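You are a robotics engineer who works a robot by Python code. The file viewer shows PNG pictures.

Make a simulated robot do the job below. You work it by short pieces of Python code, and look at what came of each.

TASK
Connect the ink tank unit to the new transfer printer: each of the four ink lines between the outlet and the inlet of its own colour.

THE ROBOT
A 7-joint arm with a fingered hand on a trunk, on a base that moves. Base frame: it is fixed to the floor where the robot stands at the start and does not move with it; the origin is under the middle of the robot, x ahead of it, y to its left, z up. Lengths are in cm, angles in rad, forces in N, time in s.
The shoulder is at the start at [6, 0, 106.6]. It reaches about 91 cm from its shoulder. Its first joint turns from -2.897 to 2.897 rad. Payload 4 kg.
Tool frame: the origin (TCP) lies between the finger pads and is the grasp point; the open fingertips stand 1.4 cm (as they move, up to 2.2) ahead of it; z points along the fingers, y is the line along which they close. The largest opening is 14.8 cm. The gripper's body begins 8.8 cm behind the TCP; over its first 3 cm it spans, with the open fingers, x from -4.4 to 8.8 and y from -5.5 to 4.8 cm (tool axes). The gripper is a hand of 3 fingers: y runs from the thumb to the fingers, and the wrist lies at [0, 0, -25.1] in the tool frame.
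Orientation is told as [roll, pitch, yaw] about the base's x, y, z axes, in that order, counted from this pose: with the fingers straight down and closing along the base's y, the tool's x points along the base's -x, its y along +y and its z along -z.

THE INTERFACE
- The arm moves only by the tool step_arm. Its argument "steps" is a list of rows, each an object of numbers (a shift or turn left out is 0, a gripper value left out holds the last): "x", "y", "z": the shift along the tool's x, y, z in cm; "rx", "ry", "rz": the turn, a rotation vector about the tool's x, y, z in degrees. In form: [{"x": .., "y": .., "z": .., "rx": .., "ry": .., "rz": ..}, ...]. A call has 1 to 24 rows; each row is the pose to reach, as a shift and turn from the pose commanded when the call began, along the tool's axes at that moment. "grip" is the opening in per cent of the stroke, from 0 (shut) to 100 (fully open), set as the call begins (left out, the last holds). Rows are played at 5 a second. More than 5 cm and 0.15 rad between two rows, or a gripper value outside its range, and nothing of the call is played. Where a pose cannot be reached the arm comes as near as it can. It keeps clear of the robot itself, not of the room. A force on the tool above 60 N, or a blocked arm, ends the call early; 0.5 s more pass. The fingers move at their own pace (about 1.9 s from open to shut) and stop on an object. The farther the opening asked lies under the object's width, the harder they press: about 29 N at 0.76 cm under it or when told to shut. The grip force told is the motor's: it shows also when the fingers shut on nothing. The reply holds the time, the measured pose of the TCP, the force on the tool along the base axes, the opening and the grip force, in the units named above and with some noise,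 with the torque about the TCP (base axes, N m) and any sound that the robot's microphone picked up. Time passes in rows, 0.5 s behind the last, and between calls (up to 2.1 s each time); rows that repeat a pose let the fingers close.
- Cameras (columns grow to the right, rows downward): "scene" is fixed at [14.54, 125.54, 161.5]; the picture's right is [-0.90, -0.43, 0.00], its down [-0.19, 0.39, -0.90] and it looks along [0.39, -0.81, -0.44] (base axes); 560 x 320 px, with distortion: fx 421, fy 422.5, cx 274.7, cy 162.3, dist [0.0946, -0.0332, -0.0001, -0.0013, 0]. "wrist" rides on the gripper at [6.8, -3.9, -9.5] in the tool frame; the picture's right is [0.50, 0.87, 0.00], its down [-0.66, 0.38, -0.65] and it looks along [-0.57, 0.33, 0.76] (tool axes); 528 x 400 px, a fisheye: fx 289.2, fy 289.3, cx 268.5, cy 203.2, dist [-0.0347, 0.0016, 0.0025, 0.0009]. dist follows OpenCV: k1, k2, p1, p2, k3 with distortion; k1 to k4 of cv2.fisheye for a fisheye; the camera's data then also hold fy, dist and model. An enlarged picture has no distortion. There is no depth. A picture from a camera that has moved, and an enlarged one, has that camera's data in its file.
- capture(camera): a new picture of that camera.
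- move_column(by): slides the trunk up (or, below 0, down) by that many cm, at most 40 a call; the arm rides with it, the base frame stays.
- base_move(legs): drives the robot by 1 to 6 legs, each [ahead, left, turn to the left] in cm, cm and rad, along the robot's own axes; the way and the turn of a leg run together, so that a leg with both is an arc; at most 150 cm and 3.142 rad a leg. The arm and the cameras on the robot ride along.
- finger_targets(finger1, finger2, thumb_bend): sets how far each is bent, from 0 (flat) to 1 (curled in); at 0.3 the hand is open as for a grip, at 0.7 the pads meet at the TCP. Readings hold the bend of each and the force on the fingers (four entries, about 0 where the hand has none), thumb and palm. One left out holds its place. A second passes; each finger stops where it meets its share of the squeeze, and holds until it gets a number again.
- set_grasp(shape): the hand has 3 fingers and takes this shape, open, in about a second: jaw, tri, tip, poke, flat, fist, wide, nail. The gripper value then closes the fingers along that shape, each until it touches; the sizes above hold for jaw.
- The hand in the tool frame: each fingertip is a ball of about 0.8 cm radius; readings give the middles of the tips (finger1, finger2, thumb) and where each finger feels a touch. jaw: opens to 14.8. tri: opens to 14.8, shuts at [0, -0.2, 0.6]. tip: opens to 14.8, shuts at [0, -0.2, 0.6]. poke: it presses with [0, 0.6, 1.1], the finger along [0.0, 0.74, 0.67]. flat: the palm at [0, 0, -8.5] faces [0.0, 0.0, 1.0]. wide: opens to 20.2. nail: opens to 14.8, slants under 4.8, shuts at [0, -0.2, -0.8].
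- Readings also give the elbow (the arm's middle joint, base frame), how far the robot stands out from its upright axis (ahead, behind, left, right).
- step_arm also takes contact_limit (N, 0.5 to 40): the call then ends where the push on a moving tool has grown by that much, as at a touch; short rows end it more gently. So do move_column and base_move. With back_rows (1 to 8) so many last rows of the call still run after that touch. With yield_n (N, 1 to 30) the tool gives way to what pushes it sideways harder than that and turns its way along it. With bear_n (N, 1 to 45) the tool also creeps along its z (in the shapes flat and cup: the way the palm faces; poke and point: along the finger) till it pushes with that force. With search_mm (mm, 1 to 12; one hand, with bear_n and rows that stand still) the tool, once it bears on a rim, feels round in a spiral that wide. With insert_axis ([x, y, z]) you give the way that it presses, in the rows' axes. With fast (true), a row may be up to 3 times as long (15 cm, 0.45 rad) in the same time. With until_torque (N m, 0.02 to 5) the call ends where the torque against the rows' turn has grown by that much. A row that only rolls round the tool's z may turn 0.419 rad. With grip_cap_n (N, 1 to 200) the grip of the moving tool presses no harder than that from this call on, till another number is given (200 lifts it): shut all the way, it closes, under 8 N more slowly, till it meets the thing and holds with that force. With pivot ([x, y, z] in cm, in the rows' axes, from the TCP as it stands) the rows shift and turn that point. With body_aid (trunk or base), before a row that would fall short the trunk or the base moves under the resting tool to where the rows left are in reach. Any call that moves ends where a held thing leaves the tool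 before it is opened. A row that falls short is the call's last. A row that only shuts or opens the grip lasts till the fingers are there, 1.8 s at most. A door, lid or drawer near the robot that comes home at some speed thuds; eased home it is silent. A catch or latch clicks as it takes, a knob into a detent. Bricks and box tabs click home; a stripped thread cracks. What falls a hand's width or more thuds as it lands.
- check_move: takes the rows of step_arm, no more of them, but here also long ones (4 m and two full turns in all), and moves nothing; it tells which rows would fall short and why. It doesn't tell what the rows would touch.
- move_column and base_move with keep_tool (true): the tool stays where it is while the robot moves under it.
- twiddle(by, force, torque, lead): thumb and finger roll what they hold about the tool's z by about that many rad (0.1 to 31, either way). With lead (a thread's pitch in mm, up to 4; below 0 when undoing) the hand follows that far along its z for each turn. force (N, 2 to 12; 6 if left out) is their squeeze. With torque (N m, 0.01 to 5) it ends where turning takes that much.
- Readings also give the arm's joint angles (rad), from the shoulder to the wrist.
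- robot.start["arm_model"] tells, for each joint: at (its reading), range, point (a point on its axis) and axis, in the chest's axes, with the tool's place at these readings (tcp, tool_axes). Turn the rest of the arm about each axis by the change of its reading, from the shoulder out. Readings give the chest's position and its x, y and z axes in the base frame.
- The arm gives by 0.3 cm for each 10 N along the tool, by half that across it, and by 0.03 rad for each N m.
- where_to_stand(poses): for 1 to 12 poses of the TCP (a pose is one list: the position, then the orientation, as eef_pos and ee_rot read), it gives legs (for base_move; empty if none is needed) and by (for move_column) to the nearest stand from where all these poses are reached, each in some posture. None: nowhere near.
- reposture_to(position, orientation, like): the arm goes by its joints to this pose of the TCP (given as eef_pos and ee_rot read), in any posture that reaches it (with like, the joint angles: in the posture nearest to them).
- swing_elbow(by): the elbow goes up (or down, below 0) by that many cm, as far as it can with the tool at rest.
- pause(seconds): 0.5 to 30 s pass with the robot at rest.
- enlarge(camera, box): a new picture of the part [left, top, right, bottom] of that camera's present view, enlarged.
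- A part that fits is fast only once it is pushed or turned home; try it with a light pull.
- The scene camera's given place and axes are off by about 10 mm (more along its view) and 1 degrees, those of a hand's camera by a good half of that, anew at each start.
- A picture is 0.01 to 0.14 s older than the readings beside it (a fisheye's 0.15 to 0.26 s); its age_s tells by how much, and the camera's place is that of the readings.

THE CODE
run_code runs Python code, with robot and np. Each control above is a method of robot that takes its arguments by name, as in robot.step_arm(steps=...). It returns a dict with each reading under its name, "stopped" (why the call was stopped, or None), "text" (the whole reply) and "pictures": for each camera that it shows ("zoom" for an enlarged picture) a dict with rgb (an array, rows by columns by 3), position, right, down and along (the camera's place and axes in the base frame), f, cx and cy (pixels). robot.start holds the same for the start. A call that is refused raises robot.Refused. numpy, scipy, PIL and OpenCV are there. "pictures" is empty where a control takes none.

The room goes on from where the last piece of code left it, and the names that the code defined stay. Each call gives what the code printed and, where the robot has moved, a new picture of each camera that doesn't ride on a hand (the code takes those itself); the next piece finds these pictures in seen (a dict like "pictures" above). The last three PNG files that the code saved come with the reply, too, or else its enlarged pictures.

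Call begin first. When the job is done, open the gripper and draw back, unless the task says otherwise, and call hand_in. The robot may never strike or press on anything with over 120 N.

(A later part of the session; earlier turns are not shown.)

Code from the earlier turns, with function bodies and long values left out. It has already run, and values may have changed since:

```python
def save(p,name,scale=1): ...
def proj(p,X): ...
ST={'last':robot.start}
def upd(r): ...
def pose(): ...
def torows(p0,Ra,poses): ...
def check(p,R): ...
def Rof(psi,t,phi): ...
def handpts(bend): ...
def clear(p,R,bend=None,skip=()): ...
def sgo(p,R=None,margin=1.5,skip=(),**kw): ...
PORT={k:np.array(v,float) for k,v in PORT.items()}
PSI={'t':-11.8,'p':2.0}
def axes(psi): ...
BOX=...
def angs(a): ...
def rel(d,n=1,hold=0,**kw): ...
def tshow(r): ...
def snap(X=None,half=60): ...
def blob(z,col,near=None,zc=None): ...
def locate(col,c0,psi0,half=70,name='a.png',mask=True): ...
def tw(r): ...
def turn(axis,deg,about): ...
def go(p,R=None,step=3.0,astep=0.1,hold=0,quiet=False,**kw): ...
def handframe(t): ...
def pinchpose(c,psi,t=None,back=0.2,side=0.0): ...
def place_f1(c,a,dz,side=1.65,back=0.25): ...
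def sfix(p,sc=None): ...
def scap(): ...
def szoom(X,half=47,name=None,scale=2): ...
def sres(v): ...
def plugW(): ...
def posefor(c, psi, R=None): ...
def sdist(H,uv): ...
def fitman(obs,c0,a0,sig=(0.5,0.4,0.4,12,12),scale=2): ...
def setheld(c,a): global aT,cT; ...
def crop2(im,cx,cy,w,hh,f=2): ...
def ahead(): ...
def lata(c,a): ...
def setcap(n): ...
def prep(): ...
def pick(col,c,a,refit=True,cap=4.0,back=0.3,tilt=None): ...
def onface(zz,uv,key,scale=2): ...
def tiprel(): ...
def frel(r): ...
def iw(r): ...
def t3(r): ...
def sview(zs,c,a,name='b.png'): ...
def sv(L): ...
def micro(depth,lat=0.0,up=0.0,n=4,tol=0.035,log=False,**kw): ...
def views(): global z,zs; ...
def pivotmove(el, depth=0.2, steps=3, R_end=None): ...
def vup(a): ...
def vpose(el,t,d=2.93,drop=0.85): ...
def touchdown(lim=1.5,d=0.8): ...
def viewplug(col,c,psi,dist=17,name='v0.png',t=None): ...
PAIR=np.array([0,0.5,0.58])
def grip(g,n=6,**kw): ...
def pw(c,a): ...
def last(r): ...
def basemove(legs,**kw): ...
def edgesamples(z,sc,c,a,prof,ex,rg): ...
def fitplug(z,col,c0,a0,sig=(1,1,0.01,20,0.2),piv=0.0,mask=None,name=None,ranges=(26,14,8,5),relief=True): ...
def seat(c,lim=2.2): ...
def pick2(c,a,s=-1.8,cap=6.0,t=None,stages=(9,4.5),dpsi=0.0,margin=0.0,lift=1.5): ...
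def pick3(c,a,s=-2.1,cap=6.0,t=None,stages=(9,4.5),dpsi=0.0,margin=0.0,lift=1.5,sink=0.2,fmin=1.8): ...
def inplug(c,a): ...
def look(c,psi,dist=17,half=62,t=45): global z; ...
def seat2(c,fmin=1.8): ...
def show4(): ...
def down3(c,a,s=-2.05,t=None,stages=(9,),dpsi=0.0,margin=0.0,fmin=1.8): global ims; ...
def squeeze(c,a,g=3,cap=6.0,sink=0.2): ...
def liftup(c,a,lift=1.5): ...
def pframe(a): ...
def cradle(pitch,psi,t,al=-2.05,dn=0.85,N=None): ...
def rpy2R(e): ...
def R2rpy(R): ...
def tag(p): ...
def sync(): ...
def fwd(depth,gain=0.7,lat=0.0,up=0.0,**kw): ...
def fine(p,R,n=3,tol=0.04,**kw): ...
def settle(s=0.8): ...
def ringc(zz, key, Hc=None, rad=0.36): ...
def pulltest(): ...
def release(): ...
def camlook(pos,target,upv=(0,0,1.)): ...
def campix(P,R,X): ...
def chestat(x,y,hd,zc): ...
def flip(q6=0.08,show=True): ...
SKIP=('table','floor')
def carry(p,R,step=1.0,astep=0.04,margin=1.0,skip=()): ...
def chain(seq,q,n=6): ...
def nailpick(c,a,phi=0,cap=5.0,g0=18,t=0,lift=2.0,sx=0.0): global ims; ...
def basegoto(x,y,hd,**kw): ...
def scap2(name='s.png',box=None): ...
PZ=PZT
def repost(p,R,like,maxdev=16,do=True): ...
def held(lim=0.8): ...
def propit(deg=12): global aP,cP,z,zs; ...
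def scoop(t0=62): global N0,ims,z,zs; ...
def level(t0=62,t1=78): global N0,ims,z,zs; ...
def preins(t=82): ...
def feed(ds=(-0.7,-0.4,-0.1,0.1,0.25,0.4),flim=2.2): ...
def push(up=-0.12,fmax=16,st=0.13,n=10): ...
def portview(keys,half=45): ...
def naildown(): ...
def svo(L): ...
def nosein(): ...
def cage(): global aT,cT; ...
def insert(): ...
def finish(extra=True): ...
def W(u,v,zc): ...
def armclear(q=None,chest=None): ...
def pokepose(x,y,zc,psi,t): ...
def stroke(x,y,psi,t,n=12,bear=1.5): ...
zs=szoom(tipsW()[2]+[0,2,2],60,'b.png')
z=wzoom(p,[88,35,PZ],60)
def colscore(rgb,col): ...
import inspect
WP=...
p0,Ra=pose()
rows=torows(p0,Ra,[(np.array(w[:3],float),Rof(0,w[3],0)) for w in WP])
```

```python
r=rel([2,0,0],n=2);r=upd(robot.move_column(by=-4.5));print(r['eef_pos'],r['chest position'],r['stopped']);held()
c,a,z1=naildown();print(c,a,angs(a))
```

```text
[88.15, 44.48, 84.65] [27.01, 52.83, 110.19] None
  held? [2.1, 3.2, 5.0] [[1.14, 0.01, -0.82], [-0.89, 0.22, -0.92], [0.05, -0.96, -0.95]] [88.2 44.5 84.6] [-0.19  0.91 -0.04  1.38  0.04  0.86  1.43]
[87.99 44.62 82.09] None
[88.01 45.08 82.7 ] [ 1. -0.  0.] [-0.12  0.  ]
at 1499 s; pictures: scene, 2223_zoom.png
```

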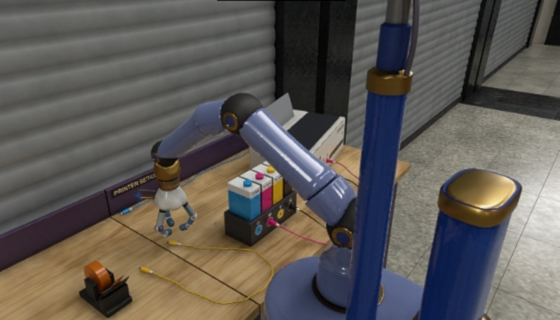

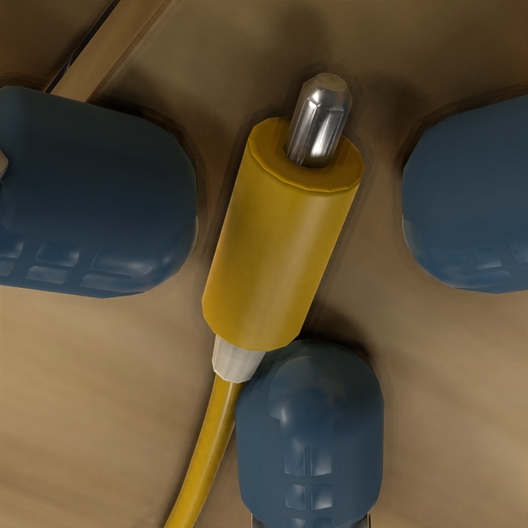

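```python
cYA,aYA=c.copy(),a.copy()
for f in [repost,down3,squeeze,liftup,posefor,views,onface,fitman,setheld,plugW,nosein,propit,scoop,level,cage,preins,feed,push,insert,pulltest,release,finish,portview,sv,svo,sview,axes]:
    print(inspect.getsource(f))
```

```text
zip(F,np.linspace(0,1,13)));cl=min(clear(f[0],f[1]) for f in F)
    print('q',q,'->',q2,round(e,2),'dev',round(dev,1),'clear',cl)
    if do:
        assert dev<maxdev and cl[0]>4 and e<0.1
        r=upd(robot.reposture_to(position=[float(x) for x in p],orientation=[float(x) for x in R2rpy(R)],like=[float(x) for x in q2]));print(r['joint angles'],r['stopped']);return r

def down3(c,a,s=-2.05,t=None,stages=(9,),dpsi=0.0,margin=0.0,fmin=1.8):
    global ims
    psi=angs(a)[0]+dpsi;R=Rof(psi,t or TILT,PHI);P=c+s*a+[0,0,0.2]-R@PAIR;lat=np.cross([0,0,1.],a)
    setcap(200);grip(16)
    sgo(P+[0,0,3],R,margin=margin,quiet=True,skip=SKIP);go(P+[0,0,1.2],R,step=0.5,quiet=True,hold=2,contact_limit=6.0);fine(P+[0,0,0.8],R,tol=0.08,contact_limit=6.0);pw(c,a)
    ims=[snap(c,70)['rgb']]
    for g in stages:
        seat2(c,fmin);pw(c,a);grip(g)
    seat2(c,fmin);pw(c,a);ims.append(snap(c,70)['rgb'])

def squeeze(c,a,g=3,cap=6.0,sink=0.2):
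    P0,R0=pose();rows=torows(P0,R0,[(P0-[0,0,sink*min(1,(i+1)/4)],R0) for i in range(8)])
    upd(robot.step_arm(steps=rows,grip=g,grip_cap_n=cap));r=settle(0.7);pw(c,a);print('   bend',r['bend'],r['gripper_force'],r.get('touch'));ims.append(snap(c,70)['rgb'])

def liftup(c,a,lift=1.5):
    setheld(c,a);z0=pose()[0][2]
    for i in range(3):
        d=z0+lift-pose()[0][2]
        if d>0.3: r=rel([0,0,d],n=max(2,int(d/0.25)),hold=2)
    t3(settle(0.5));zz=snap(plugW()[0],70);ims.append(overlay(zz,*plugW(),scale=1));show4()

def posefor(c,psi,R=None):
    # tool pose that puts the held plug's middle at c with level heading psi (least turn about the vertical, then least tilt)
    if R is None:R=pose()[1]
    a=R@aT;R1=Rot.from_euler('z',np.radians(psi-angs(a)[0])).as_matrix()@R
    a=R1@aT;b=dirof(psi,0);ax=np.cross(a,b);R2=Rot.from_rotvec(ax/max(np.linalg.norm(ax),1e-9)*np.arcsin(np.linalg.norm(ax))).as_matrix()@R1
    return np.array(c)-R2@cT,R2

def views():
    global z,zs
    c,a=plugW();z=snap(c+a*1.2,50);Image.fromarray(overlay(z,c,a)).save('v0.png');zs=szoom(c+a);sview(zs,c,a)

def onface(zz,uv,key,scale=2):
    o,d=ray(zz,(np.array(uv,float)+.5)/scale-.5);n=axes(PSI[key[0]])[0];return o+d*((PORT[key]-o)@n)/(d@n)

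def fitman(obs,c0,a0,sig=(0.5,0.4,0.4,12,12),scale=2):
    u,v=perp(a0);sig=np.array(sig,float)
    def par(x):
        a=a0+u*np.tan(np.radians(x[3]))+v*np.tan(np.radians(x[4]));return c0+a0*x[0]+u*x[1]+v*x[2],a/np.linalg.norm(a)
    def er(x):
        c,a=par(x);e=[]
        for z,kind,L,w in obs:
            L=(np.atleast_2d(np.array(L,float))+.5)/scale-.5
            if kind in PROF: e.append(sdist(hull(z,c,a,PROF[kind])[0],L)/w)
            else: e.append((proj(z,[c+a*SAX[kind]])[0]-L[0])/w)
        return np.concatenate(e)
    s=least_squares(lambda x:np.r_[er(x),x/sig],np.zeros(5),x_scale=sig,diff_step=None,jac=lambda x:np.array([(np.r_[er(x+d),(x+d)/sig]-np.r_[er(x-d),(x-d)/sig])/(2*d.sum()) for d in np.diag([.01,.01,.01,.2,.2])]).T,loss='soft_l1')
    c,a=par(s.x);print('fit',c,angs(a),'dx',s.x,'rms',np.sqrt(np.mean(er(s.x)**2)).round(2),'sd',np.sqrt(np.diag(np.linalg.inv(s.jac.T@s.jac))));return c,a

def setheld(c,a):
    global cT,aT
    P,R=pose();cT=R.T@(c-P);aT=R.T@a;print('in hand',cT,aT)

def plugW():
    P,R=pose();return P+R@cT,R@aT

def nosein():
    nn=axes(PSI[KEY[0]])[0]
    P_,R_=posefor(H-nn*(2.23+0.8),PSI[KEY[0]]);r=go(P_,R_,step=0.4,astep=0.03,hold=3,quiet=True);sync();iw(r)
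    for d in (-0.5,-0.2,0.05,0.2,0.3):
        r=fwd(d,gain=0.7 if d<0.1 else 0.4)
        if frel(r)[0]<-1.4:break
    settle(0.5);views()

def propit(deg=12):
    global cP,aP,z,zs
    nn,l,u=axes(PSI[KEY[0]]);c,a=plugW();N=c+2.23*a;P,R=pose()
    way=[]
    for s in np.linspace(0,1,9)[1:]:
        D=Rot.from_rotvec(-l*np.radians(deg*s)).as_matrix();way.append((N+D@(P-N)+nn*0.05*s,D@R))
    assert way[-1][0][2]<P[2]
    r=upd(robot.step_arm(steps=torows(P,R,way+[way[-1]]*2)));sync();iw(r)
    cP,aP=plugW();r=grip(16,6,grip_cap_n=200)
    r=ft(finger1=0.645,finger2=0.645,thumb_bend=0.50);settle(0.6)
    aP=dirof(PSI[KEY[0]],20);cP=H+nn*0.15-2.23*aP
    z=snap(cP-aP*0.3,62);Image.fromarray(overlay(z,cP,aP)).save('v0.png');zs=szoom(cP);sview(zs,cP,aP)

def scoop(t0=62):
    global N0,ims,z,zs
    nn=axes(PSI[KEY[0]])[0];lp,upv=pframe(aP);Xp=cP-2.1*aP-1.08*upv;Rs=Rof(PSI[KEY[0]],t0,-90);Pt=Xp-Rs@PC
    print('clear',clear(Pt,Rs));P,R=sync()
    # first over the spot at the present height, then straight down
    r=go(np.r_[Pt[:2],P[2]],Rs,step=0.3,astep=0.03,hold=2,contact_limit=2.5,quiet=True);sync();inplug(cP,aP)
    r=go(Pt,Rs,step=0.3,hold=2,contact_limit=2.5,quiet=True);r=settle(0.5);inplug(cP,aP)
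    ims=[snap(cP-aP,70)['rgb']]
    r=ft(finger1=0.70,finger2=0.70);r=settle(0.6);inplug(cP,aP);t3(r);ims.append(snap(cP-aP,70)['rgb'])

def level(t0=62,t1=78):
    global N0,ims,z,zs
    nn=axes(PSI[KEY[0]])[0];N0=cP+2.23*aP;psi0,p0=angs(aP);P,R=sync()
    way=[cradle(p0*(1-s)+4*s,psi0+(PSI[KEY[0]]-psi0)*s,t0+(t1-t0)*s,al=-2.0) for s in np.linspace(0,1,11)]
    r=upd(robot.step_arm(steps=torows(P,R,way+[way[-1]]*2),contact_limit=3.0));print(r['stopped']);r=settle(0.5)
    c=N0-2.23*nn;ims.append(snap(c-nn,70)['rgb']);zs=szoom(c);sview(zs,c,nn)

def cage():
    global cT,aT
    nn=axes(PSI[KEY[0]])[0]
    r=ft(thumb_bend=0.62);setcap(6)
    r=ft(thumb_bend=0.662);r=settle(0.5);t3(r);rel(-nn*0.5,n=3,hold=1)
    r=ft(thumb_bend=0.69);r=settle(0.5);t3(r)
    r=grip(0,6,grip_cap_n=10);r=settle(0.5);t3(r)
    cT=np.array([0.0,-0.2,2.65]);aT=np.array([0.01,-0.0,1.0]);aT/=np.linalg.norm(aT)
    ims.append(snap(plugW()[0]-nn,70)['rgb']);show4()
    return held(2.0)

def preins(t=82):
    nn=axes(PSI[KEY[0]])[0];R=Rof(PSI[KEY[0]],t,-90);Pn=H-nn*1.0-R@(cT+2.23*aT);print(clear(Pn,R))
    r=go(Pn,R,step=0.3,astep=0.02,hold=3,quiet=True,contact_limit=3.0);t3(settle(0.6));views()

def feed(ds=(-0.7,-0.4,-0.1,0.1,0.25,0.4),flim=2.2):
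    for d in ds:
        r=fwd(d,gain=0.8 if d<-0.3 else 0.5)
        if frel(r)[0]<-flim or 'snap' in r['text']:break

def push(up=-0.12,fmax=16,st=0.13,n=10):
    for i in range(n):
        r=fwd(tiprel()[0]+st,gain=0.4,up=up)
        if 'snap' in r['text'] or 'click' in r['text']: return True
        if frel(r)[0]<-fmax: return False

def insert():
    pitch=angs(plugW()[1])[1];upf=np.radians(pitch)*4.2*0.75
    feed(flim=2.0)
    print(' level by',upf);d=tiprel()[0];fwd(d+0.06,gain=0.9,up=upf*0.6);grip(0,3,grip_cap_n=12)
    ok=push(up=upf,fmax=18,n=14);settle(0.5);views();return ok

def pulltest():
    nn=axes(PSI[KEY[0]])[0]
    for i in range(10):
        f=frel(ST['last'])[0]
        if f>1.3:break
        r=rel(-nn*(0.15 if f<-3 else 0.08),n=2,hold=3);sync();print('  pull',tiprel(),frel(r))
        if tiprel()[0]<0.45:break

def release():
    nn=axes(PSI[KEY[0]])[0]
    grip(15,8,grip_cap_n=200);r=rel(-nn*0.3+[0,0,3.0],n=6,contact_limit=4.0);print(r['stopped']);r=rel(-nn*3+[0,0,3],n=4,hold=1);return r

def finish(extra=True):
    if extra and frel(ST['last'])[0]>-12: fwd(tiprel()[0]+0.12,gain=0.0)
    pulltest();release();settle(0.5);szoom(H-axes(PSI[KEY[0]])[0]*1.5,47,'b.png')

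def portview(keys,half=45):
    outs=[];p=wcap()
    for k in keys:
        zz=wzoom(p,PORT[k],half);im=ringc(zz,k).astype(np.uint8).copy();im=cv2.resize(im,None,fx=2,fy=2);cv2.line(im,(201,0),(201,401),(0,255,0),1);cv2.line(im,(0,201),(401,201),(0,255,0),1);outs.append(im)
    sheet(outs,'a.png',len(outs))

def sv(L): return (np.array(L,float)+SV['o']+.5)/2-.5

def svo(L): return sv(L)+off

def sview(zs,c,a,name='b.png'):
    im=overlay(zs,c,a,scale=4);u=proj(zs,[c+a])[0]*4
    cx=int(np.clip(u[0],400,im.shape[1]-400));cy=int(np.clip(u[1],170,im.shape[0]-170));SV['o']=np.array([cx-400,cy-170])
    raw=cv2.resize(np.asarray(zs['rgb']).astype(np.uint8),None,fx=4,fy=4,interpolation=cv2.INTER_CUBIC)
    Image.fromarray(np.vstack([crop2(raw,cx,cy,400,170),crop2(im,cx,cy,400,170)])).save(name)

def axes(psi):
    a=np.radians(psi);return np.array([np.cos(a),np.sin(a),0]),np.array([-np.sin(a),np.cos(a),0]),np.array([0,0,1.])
at 1499 s; pictures: none, as the robot has not moved
```

```python
r=sgo([82,46,100],Rof(0,10,0),quiet=True)
r=upd(robot.set_grasp(shape='tip'));grip(16)
r=basegoto(8,44,0)
print(pose(),r['joint angles'],armclear())
```

```text
base [8.06, 44.45, -0.004] [8.14, 44.56, 110.1] None [62.99, 53.53, 99.96]
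(array([62.99, 53.53, 99.96]), array([[ 0.95,  0.28,  0.16],
       [ 0.28, -0.96,  0.04],
       [ 0.16,  0.  , -0.99]])) [-0.218, 0.41, -0.059, 1.747, 0.056, 0.822, 1.417] (24.8, 'bottles')
at 1508 s; pictures: scene
```

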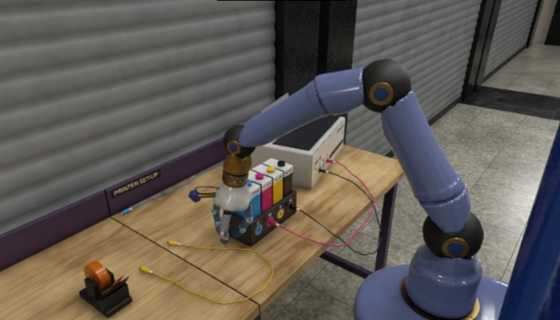

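```python
r=sgo([66,48,112],Rof(0,20,0),quiet=True)
repost([72,46,108],Rof(0,48,-90),[-0.4,0.5,-0.5,2.0,-0.3,-0.3,-2.2],do=False)
print(check([72,46,108],Rof(0,48,-90)))
```

```text
q [-0.21  0.25 -0.16  1.63  0.02  0.92  1.62] -> [-0.02  0.24  0.02  2.   -0.44  0.07 -2.68] 0.0 dev 2.6 clear (8.04, 'bottles', 8)
every row is in reach
fingertips at the last pose, as now bent (base frame): [[71.7, 44.2, 106.9], [71.8, 47.6, 106.9], [73.8, 45.9, 109.1]]
at 1510 s; pictures: scene
```

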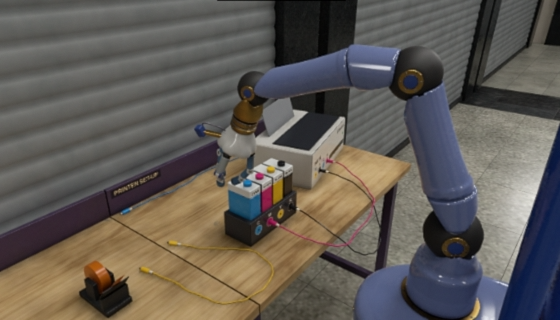

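```python
repost([72,48,110],Rof(0,48,-90),[-0.4,0.5,-0.5,2.0,-0.3,-0.3,-2.2])
print(ST['last']['chest position'])
look(cYA,0,t=48);print(ST['last']['joint angles'],ST['last']['chest position'],armclear())
c,a=locate('Y',cYA,0,half=62,name='a.png',mask=False)[:2];print(c,angs(a))
```

```text
q [-0.21  0.25 -0.16  1.63  0.02  0.92  1.62] -> [-0.17  0.22 -0.09  1.96 -0.35  0.14 -2.73] 0.0 dev 2.0 clear (10.87, 'bottles', 8)
[-0.117, 0.218, -0.028, 1.96, -0.466, 0.147, -2.62] None
[8.1, 44.53, 110.07]
[-0.197, 0.909, -0.246, 1.627, -0.408, -0.243, -2.567] [8.11, 44.54, 110.08] (6.6, 'bottles')
fit [88.43 45.18 82.7 ] [12.33  0.01] dx [-0.27 -0.03  0.    4.36  0.01] n [92, 16] med 0.7
[88.43 45.18 82.7 ] [12.33  0.01]
at 1518 s; pictures: scene, v1.png, a.png
```

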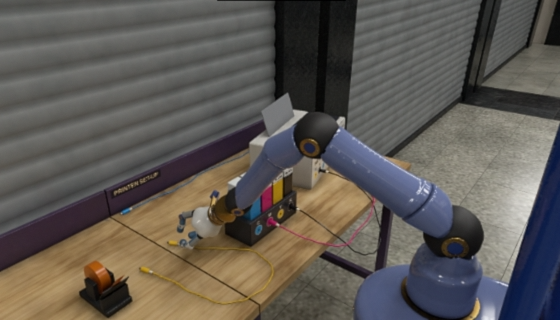

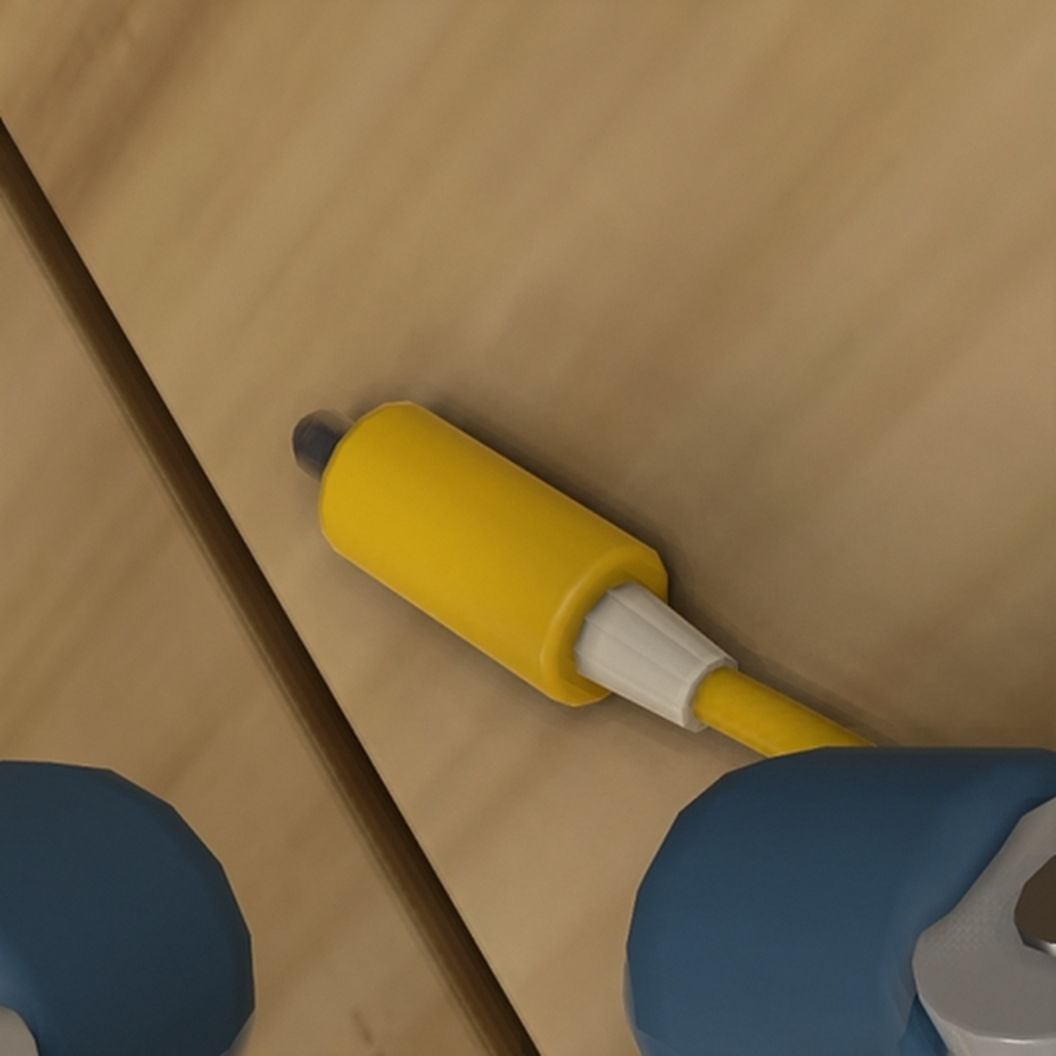

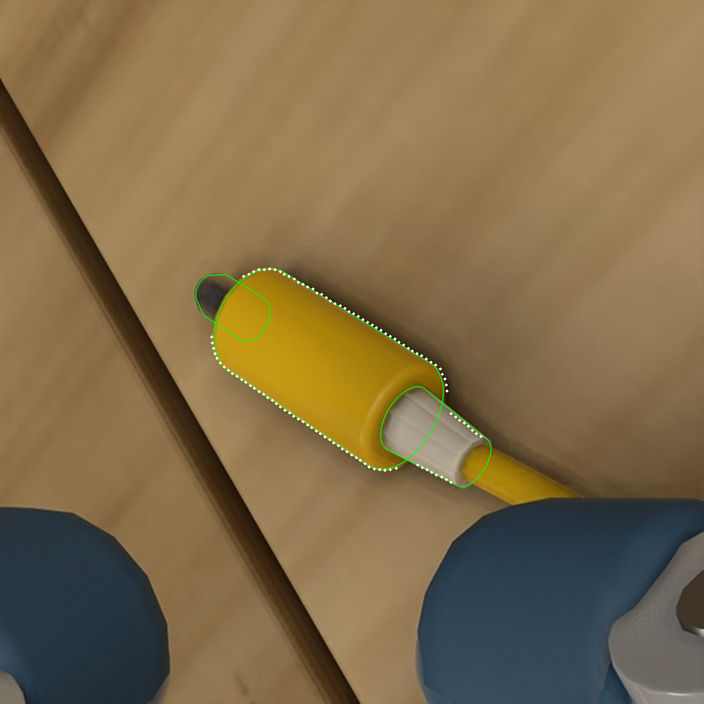

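```python
for dp in (0,-4,-8):
    R=Rof(angs(a)[0]+dp,48,-90);P=c-1.85*a+[0,0,0.2]-R@PAIR
    print(dp,clear(P+[0,0,3],R),clear(P+[0,0,6],R),check(P,R)[:80])
```

```text
0 (1.29, 'bottles', 3) (2.42, 'bottles', 3) every row is in reach
fingertips at the last pose, as now bent (base frame): [[8
-4 (2.53, 'bottles', 3) (3.5, 'bottles', 3) every row is in reach
fingertips at the last pose, as now bent (base frame): [[8
-8 (2.58, 'table', 5) (4.65, 'bottles', 3) every row is in reach
fingertips at the last pose, as now bent (base frame): [[8
at 1518 s; pictures: scene
```

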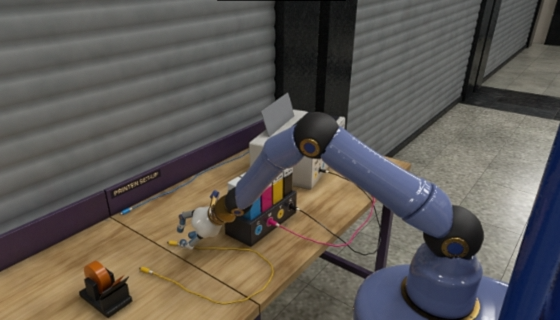

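```python
for dp in (0,-4,-6,-8,-10):
  for t in (44,48):
    R=Rof(angs(a)[0]+dp,t,-90);P=c-1.85*a+[0,0,0.2]-R@PAIR
    print(dp,t,clear(P,R,skip=SKIP),clear(P+[0,0,1.5],R,skip=SKIP))
print(handpts(ST['last']['bend']));print(BOX['bottles'])
```

```text
0 44 (1.67, 'bottles', 3) (1.73, 'bottles', 3)
0 48 (1.19, 'bottles', 3) (1.19, 'bottles', 3)
-4 44 (2.8, 'bottles', 3) (2.85, 'bottles', 3)
-4 48 (2.45, 'bottles', 3) (2.45, 'bottles', 3)
-6 44 (3.38, 'bottles', 3) (3.42, 'bottles', 3)
-6 48 (3.1, 'bottles', 3) (3.1, 'bottles', 3)
-8 44 (3.96, 'bottles', 3) (4.0, 'bottles', 3)
-8 48 (3.74, 'bottles', 3) (3.74, 'bottles', 3)
-10 44 (4.55, 'bottles', 3) (4.59, 'bottles', 3)
-10 48 (4.39, 'bottles', 3) (4.39, 'bottles', 3)
[[  0.     0.   -11.     5.  ]
 [  0.     0.   -16.     4.  ]
 [  0.     0.   -21.     3.8 ]
 [  0.     0.   -25.     5.  ]
 [  7.4   -4.3  -10.3    2.2 ]
 [  1.63   0.94   0.65   0.8 ]
 [  2.64   1.52  -0.91   0.95]
 [  3.58   2.06  -2.23   0.9 ]
 [  4.51   2.61  -3.55   1.15]
 [  3.86   2.23  -5.92   1.05]
 [  3.2    1.85  -8.3    1.2 ]
 [ -1.63   0.94   0.65   0.8 ]
 [ -2.64   1.52  -0.91   0.95]
 [ -3.58   2.06  -2.23   0.9 ]
 [ -4.51   2.61  -3.55   1.15]
 [ -3.86   2.23  -5.92   1.05]
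 [ -3.2    1.85  -8.3    1.2 ]
 [  0.    -1.89   0.65   0.8 ]
 [  0.    -3.05  -0.91   0.95]
 [  0.    -4.13  -2.23   0.9 ]
 [  0.    -5.21  -3.55   1.15]
 [  0.    -4.46  -5.92   1.05]
 [  0.    -3.7   -8.3    1.2 ]]
(array([69.93, 23.05, 92.22]), array([[ 0.98, -0.2 ,  0.  ],
       [ 0.2 ,  0.98,  0.  ],
       [ 0.  ,  0.  ,  1.  ]]), array([ 4.5 , 10.9 , 10.07]))
at 1518 s; pictures: none, as the robot has not moved
```

```python
down3(c,a,s=-1.85,t=48,stages=(7,),dpsi=-4);print(armclear(),ST['last']['joint angles'])
squeeze(c,a,3);liftup(c,a,1.2)
```

```text
open 2.33 lat [-1.43  1.91  0.03] along [-2.31 -2.04 -0.17] up [0.51 0.54 2.73] ff [0.0, 0.1, 0.1] F [-0.16, 0.05, 0.39]
   open 2.3 lat [-1.56  1.86  0.02] along [-2.28 -2.06 -0.16] up [0.2  0.25 2.44] ff [1.6, 1.0, 0.1] F [0.07, -0.44, 2.05]
   open 0.97 lat [-0.87  1.21  0.04] along [-2.2  -2.02 -0.71] up [0.33 0.3  1.8 ] ff [1.6, 1.2, 0.1] F [0.03, -0.66, 2.89]
(2.5, 'bottles') [0.052, 1.056, 0.016, 1.415, -0.723, -0.204, -2.566]
   open 0.75 lat [-0.88  0.84 -0.03] along [-1.82 -1.7  -1.19] up [0.38 0.28 1.32] ff [3.2, 3.3, 2.8] F [-0.8, 0.27, 1.14]
   bend [0.7, 0.7, 0.68] 4.7 [[0.27, 0.38, 0.61], [-0.44, 0.29, 0.74], [0.05, -0.42, 0.81]]
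in hand [-0.13 -0.61  2.06] [-0.07 -0.67  0.74]
open 0.67 [[0.87, 0.28, 0.5], [-0.85, 0.35, 0.57], [-0.04, -0.73, 0.37]] ff [3.8, 3.6, 0.1] gf 6.4 [[0.26, 0.31, 0.61], [-0.27, 0.33, 0.62], None] [-0.33, 0.13, -0.4] None
at 1538 s; pictures: scene, a.png
```

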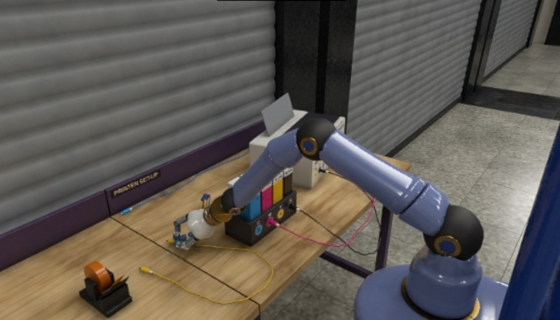

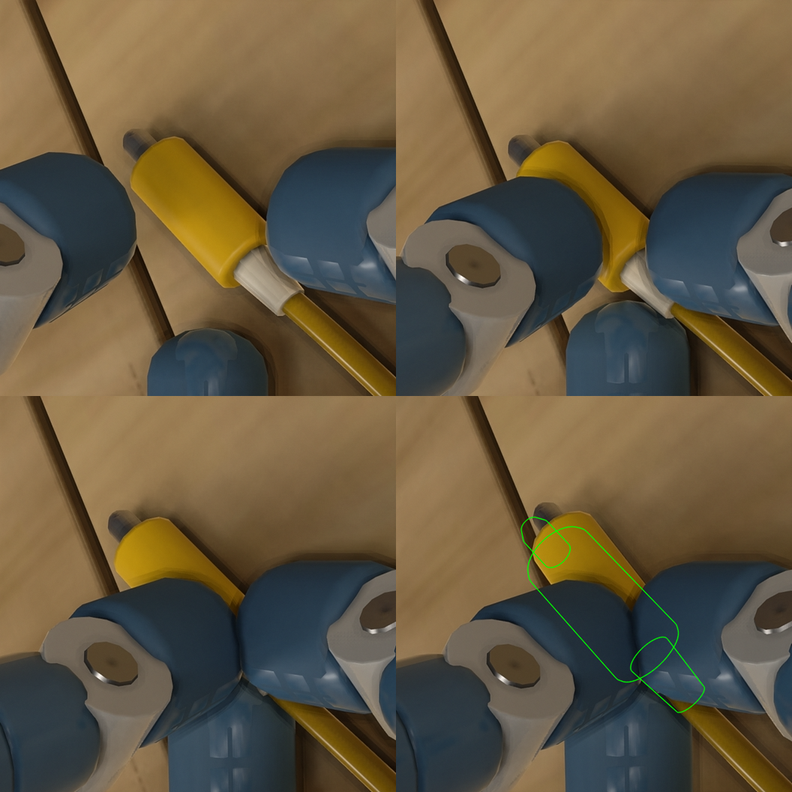

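```python
cT=np.array([0.02,-0.65,2.35]);aT=np.array([0.02,-0.60,0.80]);aT/=np.linalg.norm(aT)
KEY='tY';H=PORT[KEY].copy();n_,l_,u_=axes(PSI['t'])
views();print(plugW(),angs(plugW()[1]))
```

```text
(array([88.47, 45.02, 83.62]), array([ 0.99,  0.12, -0.09])) [ 7.16 -5.34]
at 1538 s; pictures: v0.png, b.png
```

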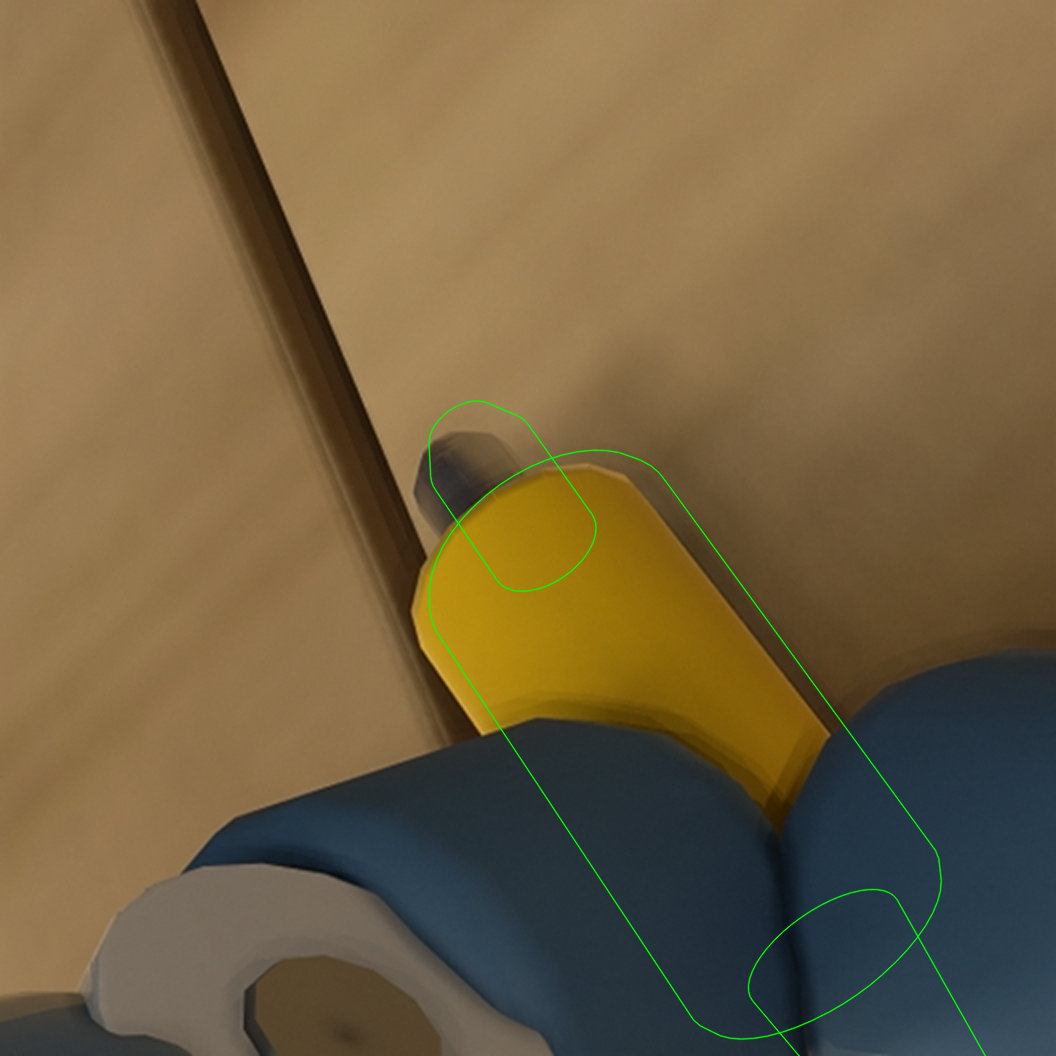

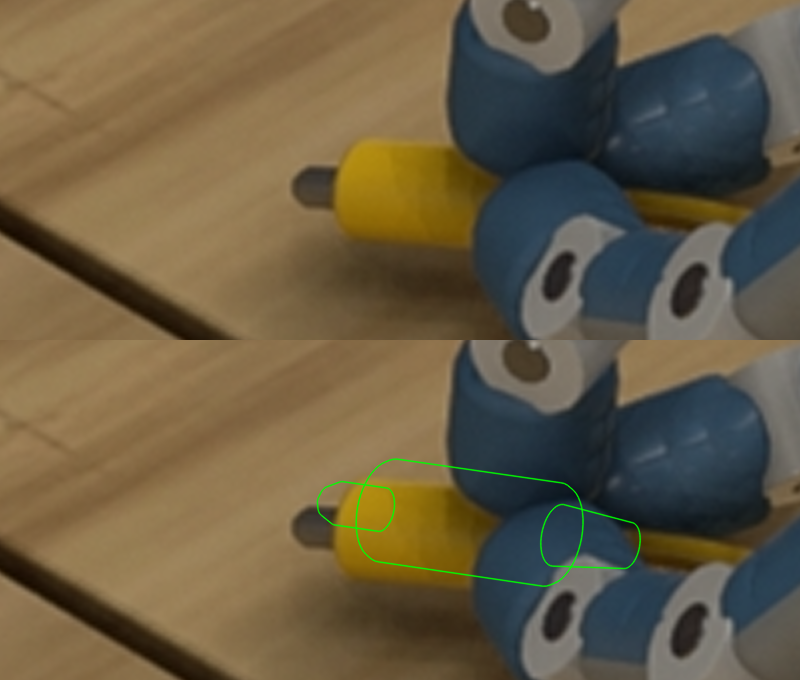

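```python
aT=np.array([0.02,-0.57,0.82]);aT/=np.linalg.norm(aT)
carry(*posefor([80,46,84],0),step=0.8,skip=('table',))
basemove([[-18,0,0]]);assert held()
carry(*posefor([59,37,88.5],-8),step=0.8,skip=('table',));print(armclear(),ST['last']['robot x, y, heading'],ST['last']['chest position'])
Pn,Rn=posefor(H-n_*(2.23+1.6),PSI['t']);print(check(Pn,Rn),clear(Pn,Rn))
```

```text
held? [3.8, 3.5, 0.0] [[0.25, 0.31, 0.56], [-0.35, 0.27, 0.6], None] [77.9 46.2 84.7] [-0.39  0.97 -0.45  1.89 -0.22 -0.65 -2.6 ]
base [-10.2, 44.35, -0.002] [-10.12, 44.43, 110.25] None [59.6, 46.15, 84.69]
  held? [3.8, 3.6, 0.0] [[0.26, 0.15, 0.64], [-0.32, 0.33, 0.62], None] [59.6 46.2 84.7] [-0.4   0.98 -0.46  1.89 -0.2  -0.67 -2.61]
  held? [3.6, 3.4, 0.1] [[0.33, 0.19, 0.67], [-0.25, 0.32, 0.6], None] [56.8 37.3 89.5] [-0.33  0.83 -0.54  2.02 -0.27 -0.64 -2.57]
(21.0, 'table') [-10.17, 44.35, -0.002] [-10.17, 44.44, 110.26]
every row is in reach
fingertips at the last pose, as now bent (base frame): [[57.8, 22.2, 86.7], [58.1, 23.8, 86.7], [58.4, 22.9, 87.6]] (3.84, 'table', 11)
at 1545 s; pictures: scene
```

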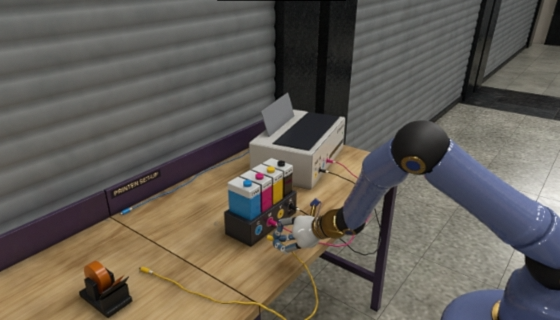

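```python
carry(Pn+[0,0,2.6]-n_*0.5,Rn,step=0.8,skip=('table',))
r=go(Pn,Rn,step=0.4,astep=0.03,hold=3,quiet=True,contact_limit=3.0);t3(settle(0.6));views();print(plugW(),angs(plugW()[1]))
```

```text
held? [3.3, 3.3, 0.1] [[0.26, 0.17, 0.6], [-0.35, 0.31, 0.66], None] [57.3 23.2 89.8] [ 0.    0.88 -0.51  1.87 -0.58 -0.65 -2.43]
open 0.67 [[0.81, 0.27, 0.44], [-0.85, 0.35, 0.57], [-0.04, -0.73, 0.37]] ff [3.6, 3.3, 0.1] gf 6.0 [[0.3, 0.2, 0.59], [-0.33, 0.37, 0.59], None] [0.14, 0.14, -0.47] None
(array([60.11, 22.38, 86.62]), array([ 0.98, -0.19, -0.  ])) [-11.21  -0.12]
at 1552 s; pictures: scene, v0.png, b.png
```

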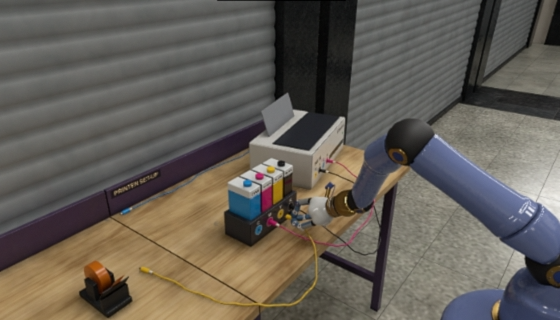

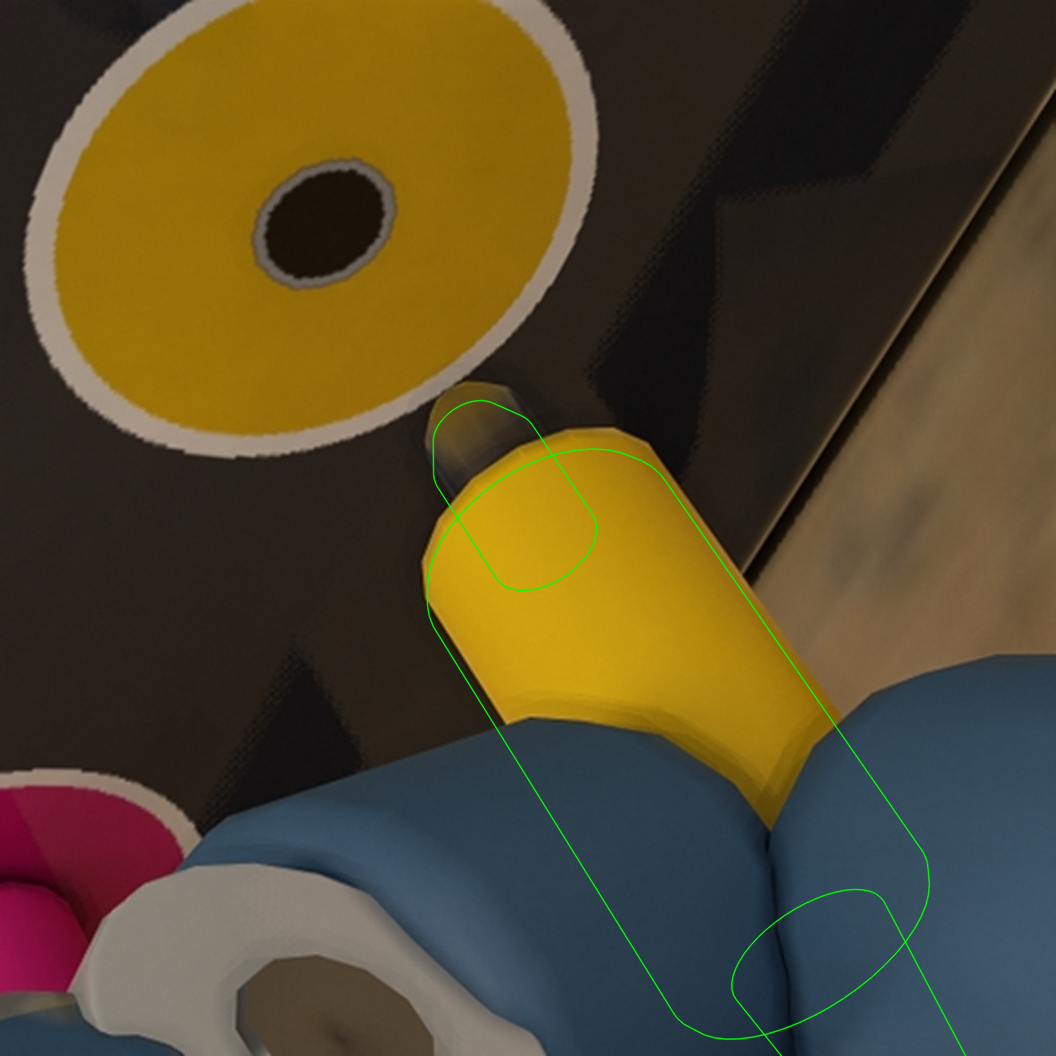

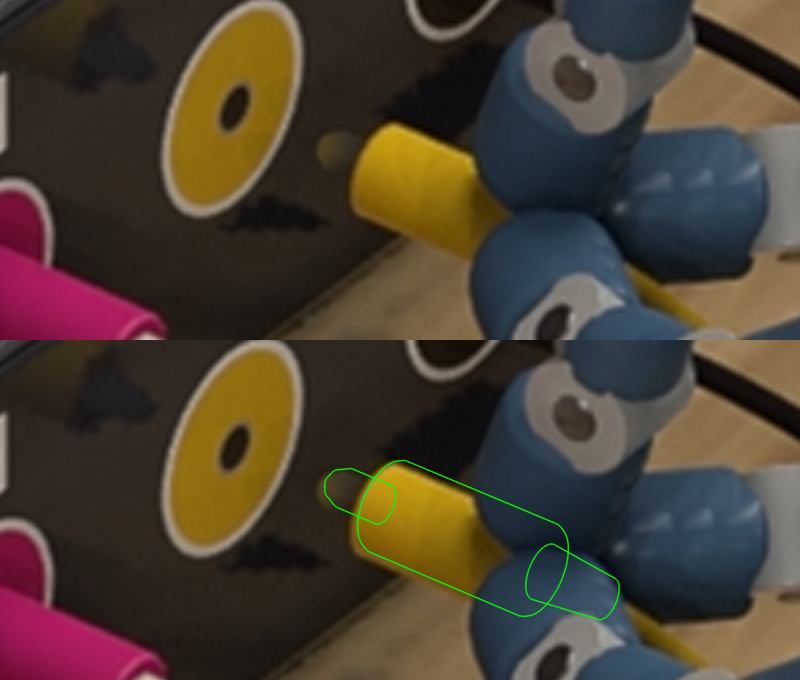

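```python
H=onface(z,(324,223),KEY);print(H,H-PORT[KEY])
off=(proj(zs,[H])[0]+.5)*2-.5-sv([(235,107)])[0];print(off)
c,a=fitman([(z,'B',[(506,723),(470,668),(428,600),(422,565),(440,515),(570,431),(612,428),(648,443),(700,515),(770,614),(838,714)],1.0),
 (z,'P',[(426,435),(440,397),(470,381),(505,388),(530,418),(445,488)],1.0),
 (zs,'B',svo([(395,124),(430,138),(470,157),(352,190),(356,213),(400,233),(465,260),(368,146)]),0.7),
 (zs,'P',svo([(317,150),(338,131),(335,169)]),1.0)],*plugW(),sig=(0.5,0.5,0.5,10,10))
setheld(c,a)
```

```text
[63.82 21.65 86.65] [-0.01 -0.07  0.12]
[ 0.48 -3.66]
fit [60.22 22.32 86.58] [-11.18   0.69] dx [ 0.11  0.03 -0.04 -0.02  0.82] rms 0.79 sd [0.01 0.01 0.01 0.48 0.57]
in hand [ 0.06 -0.69  2.46] [ 0.02 -0.58  0.81]
at 1552 s; pictures: none, as the robot has not moved
```

```python
nosein()
```

```text
tip [-0.82 -0.18  0.05] F [ 0.1   0.02 -0.3 ] ff [3.6, 3.4, 0.0] [[0.81, 0.27, 0.44], [-0.04, -0.73, 0.37]] None []
tip [-0.53  0.09  0.04] F [-0.19 -0.23 -0.22] ff [3.6, 3.4, 0.1] [[0.81, 0.27, 0.44], [-0.04, -0.73, 0.37]] None []
tip [-0.31  0.08 -0.14] F [ 0.17  0.72 -0.14] ff [3.7, 3.6, 0.0] [[0.81, 0.27, 0.44], [-0.04, -0.73, 0.37]] stopped in row 5: the held thing left the tool; the commande []
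tip [0.03 0.02 0.08] F [ 0.    0.   -0.22] ff [0.1, 0.1, 0.0] [[0.94, 0.5, 0.56], [0.07, -1.07, 0.65]] None []
tip [ 0.19 -0.01  0.13] F [-0.11 -0.24  0.14] ff [0.0, 0.1, 0.0] [[0.94, 0.5, 0.56], [0.07, -1.07, 0.65]] None []
tip [ 0.32  0.06 -0.01] F [-0.1  -0.32 -0.26] ff [0.1, 0.0, 0.0] [[0.94, 0.5, 0.56], [0.07, -1.07, 0.65]] None []
at 1560 s; pictures: scene, v0.png, b.png
```

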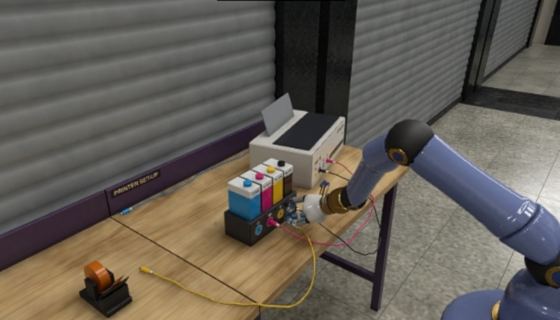

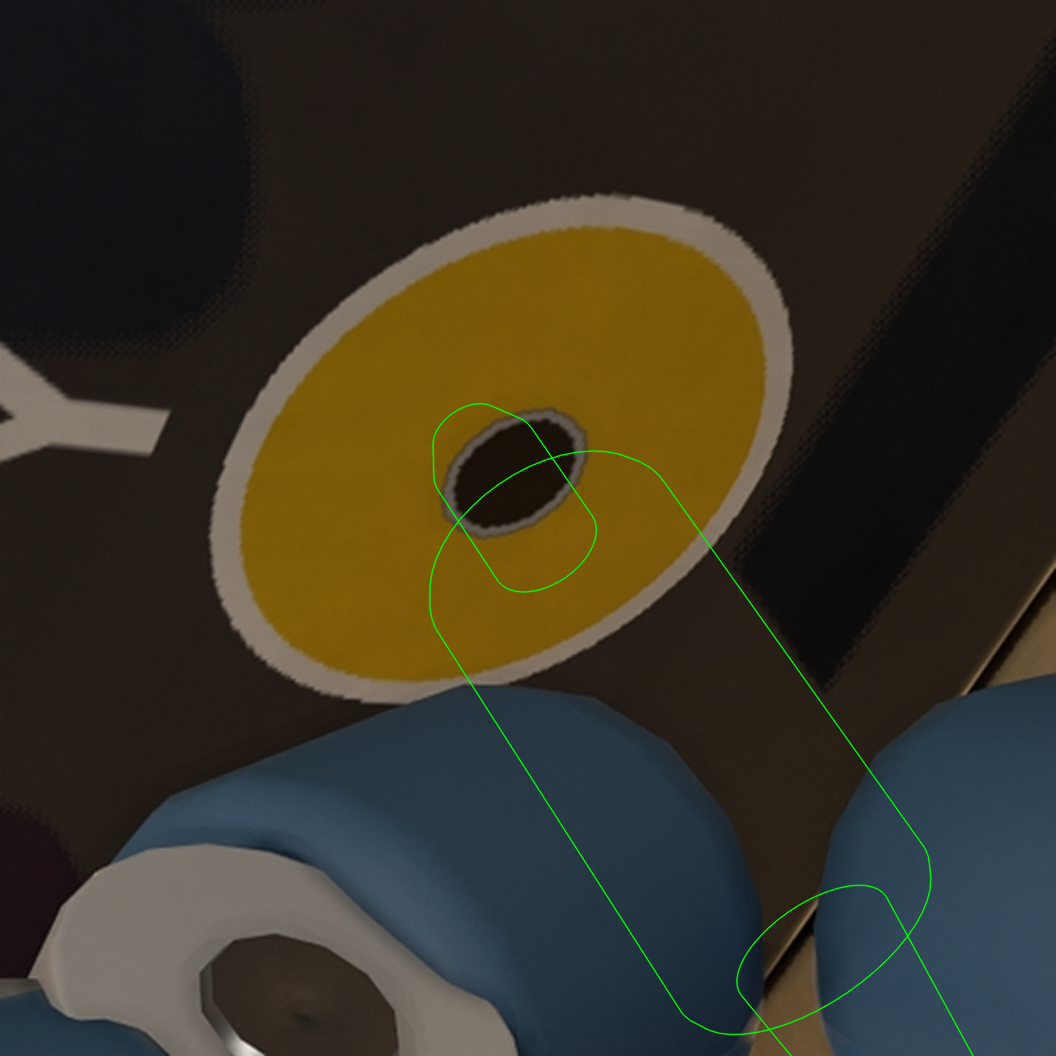

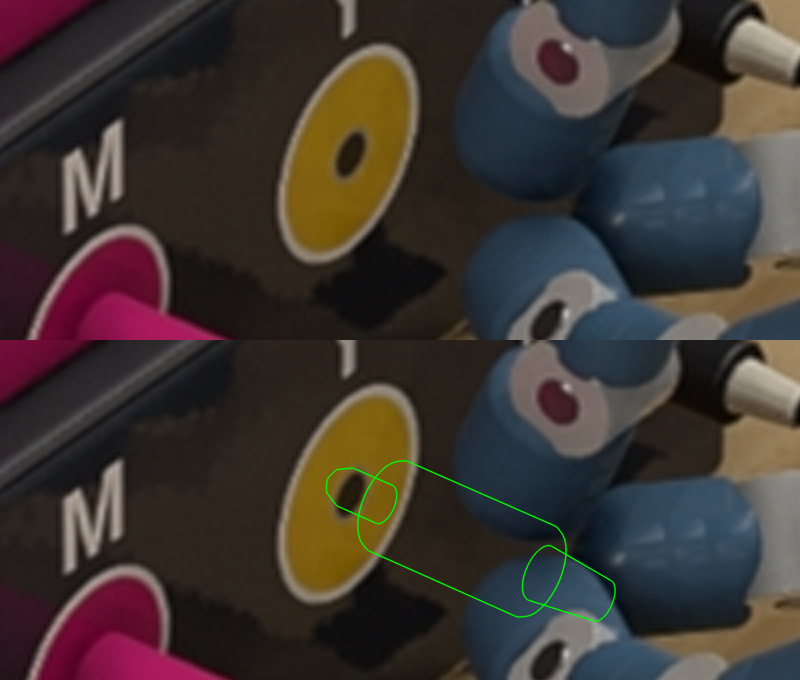

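```python
r=rel(-n_*2+[0,0,4],n=6,contact_limit=3.0);print(r['stopped']);grip(16,4,grip_cap_n=200)
settle(0.5);c0=H-n_*4;c0[2]=PZ
z=snap(c0,110);save(z,'v1.png',2);szoom(c0,47,'b.png');print(pose()[0])
```

```text
None
[57.77 22.81 91.58]
at 1564 s; pictures: scene, v1.png, b.png
```

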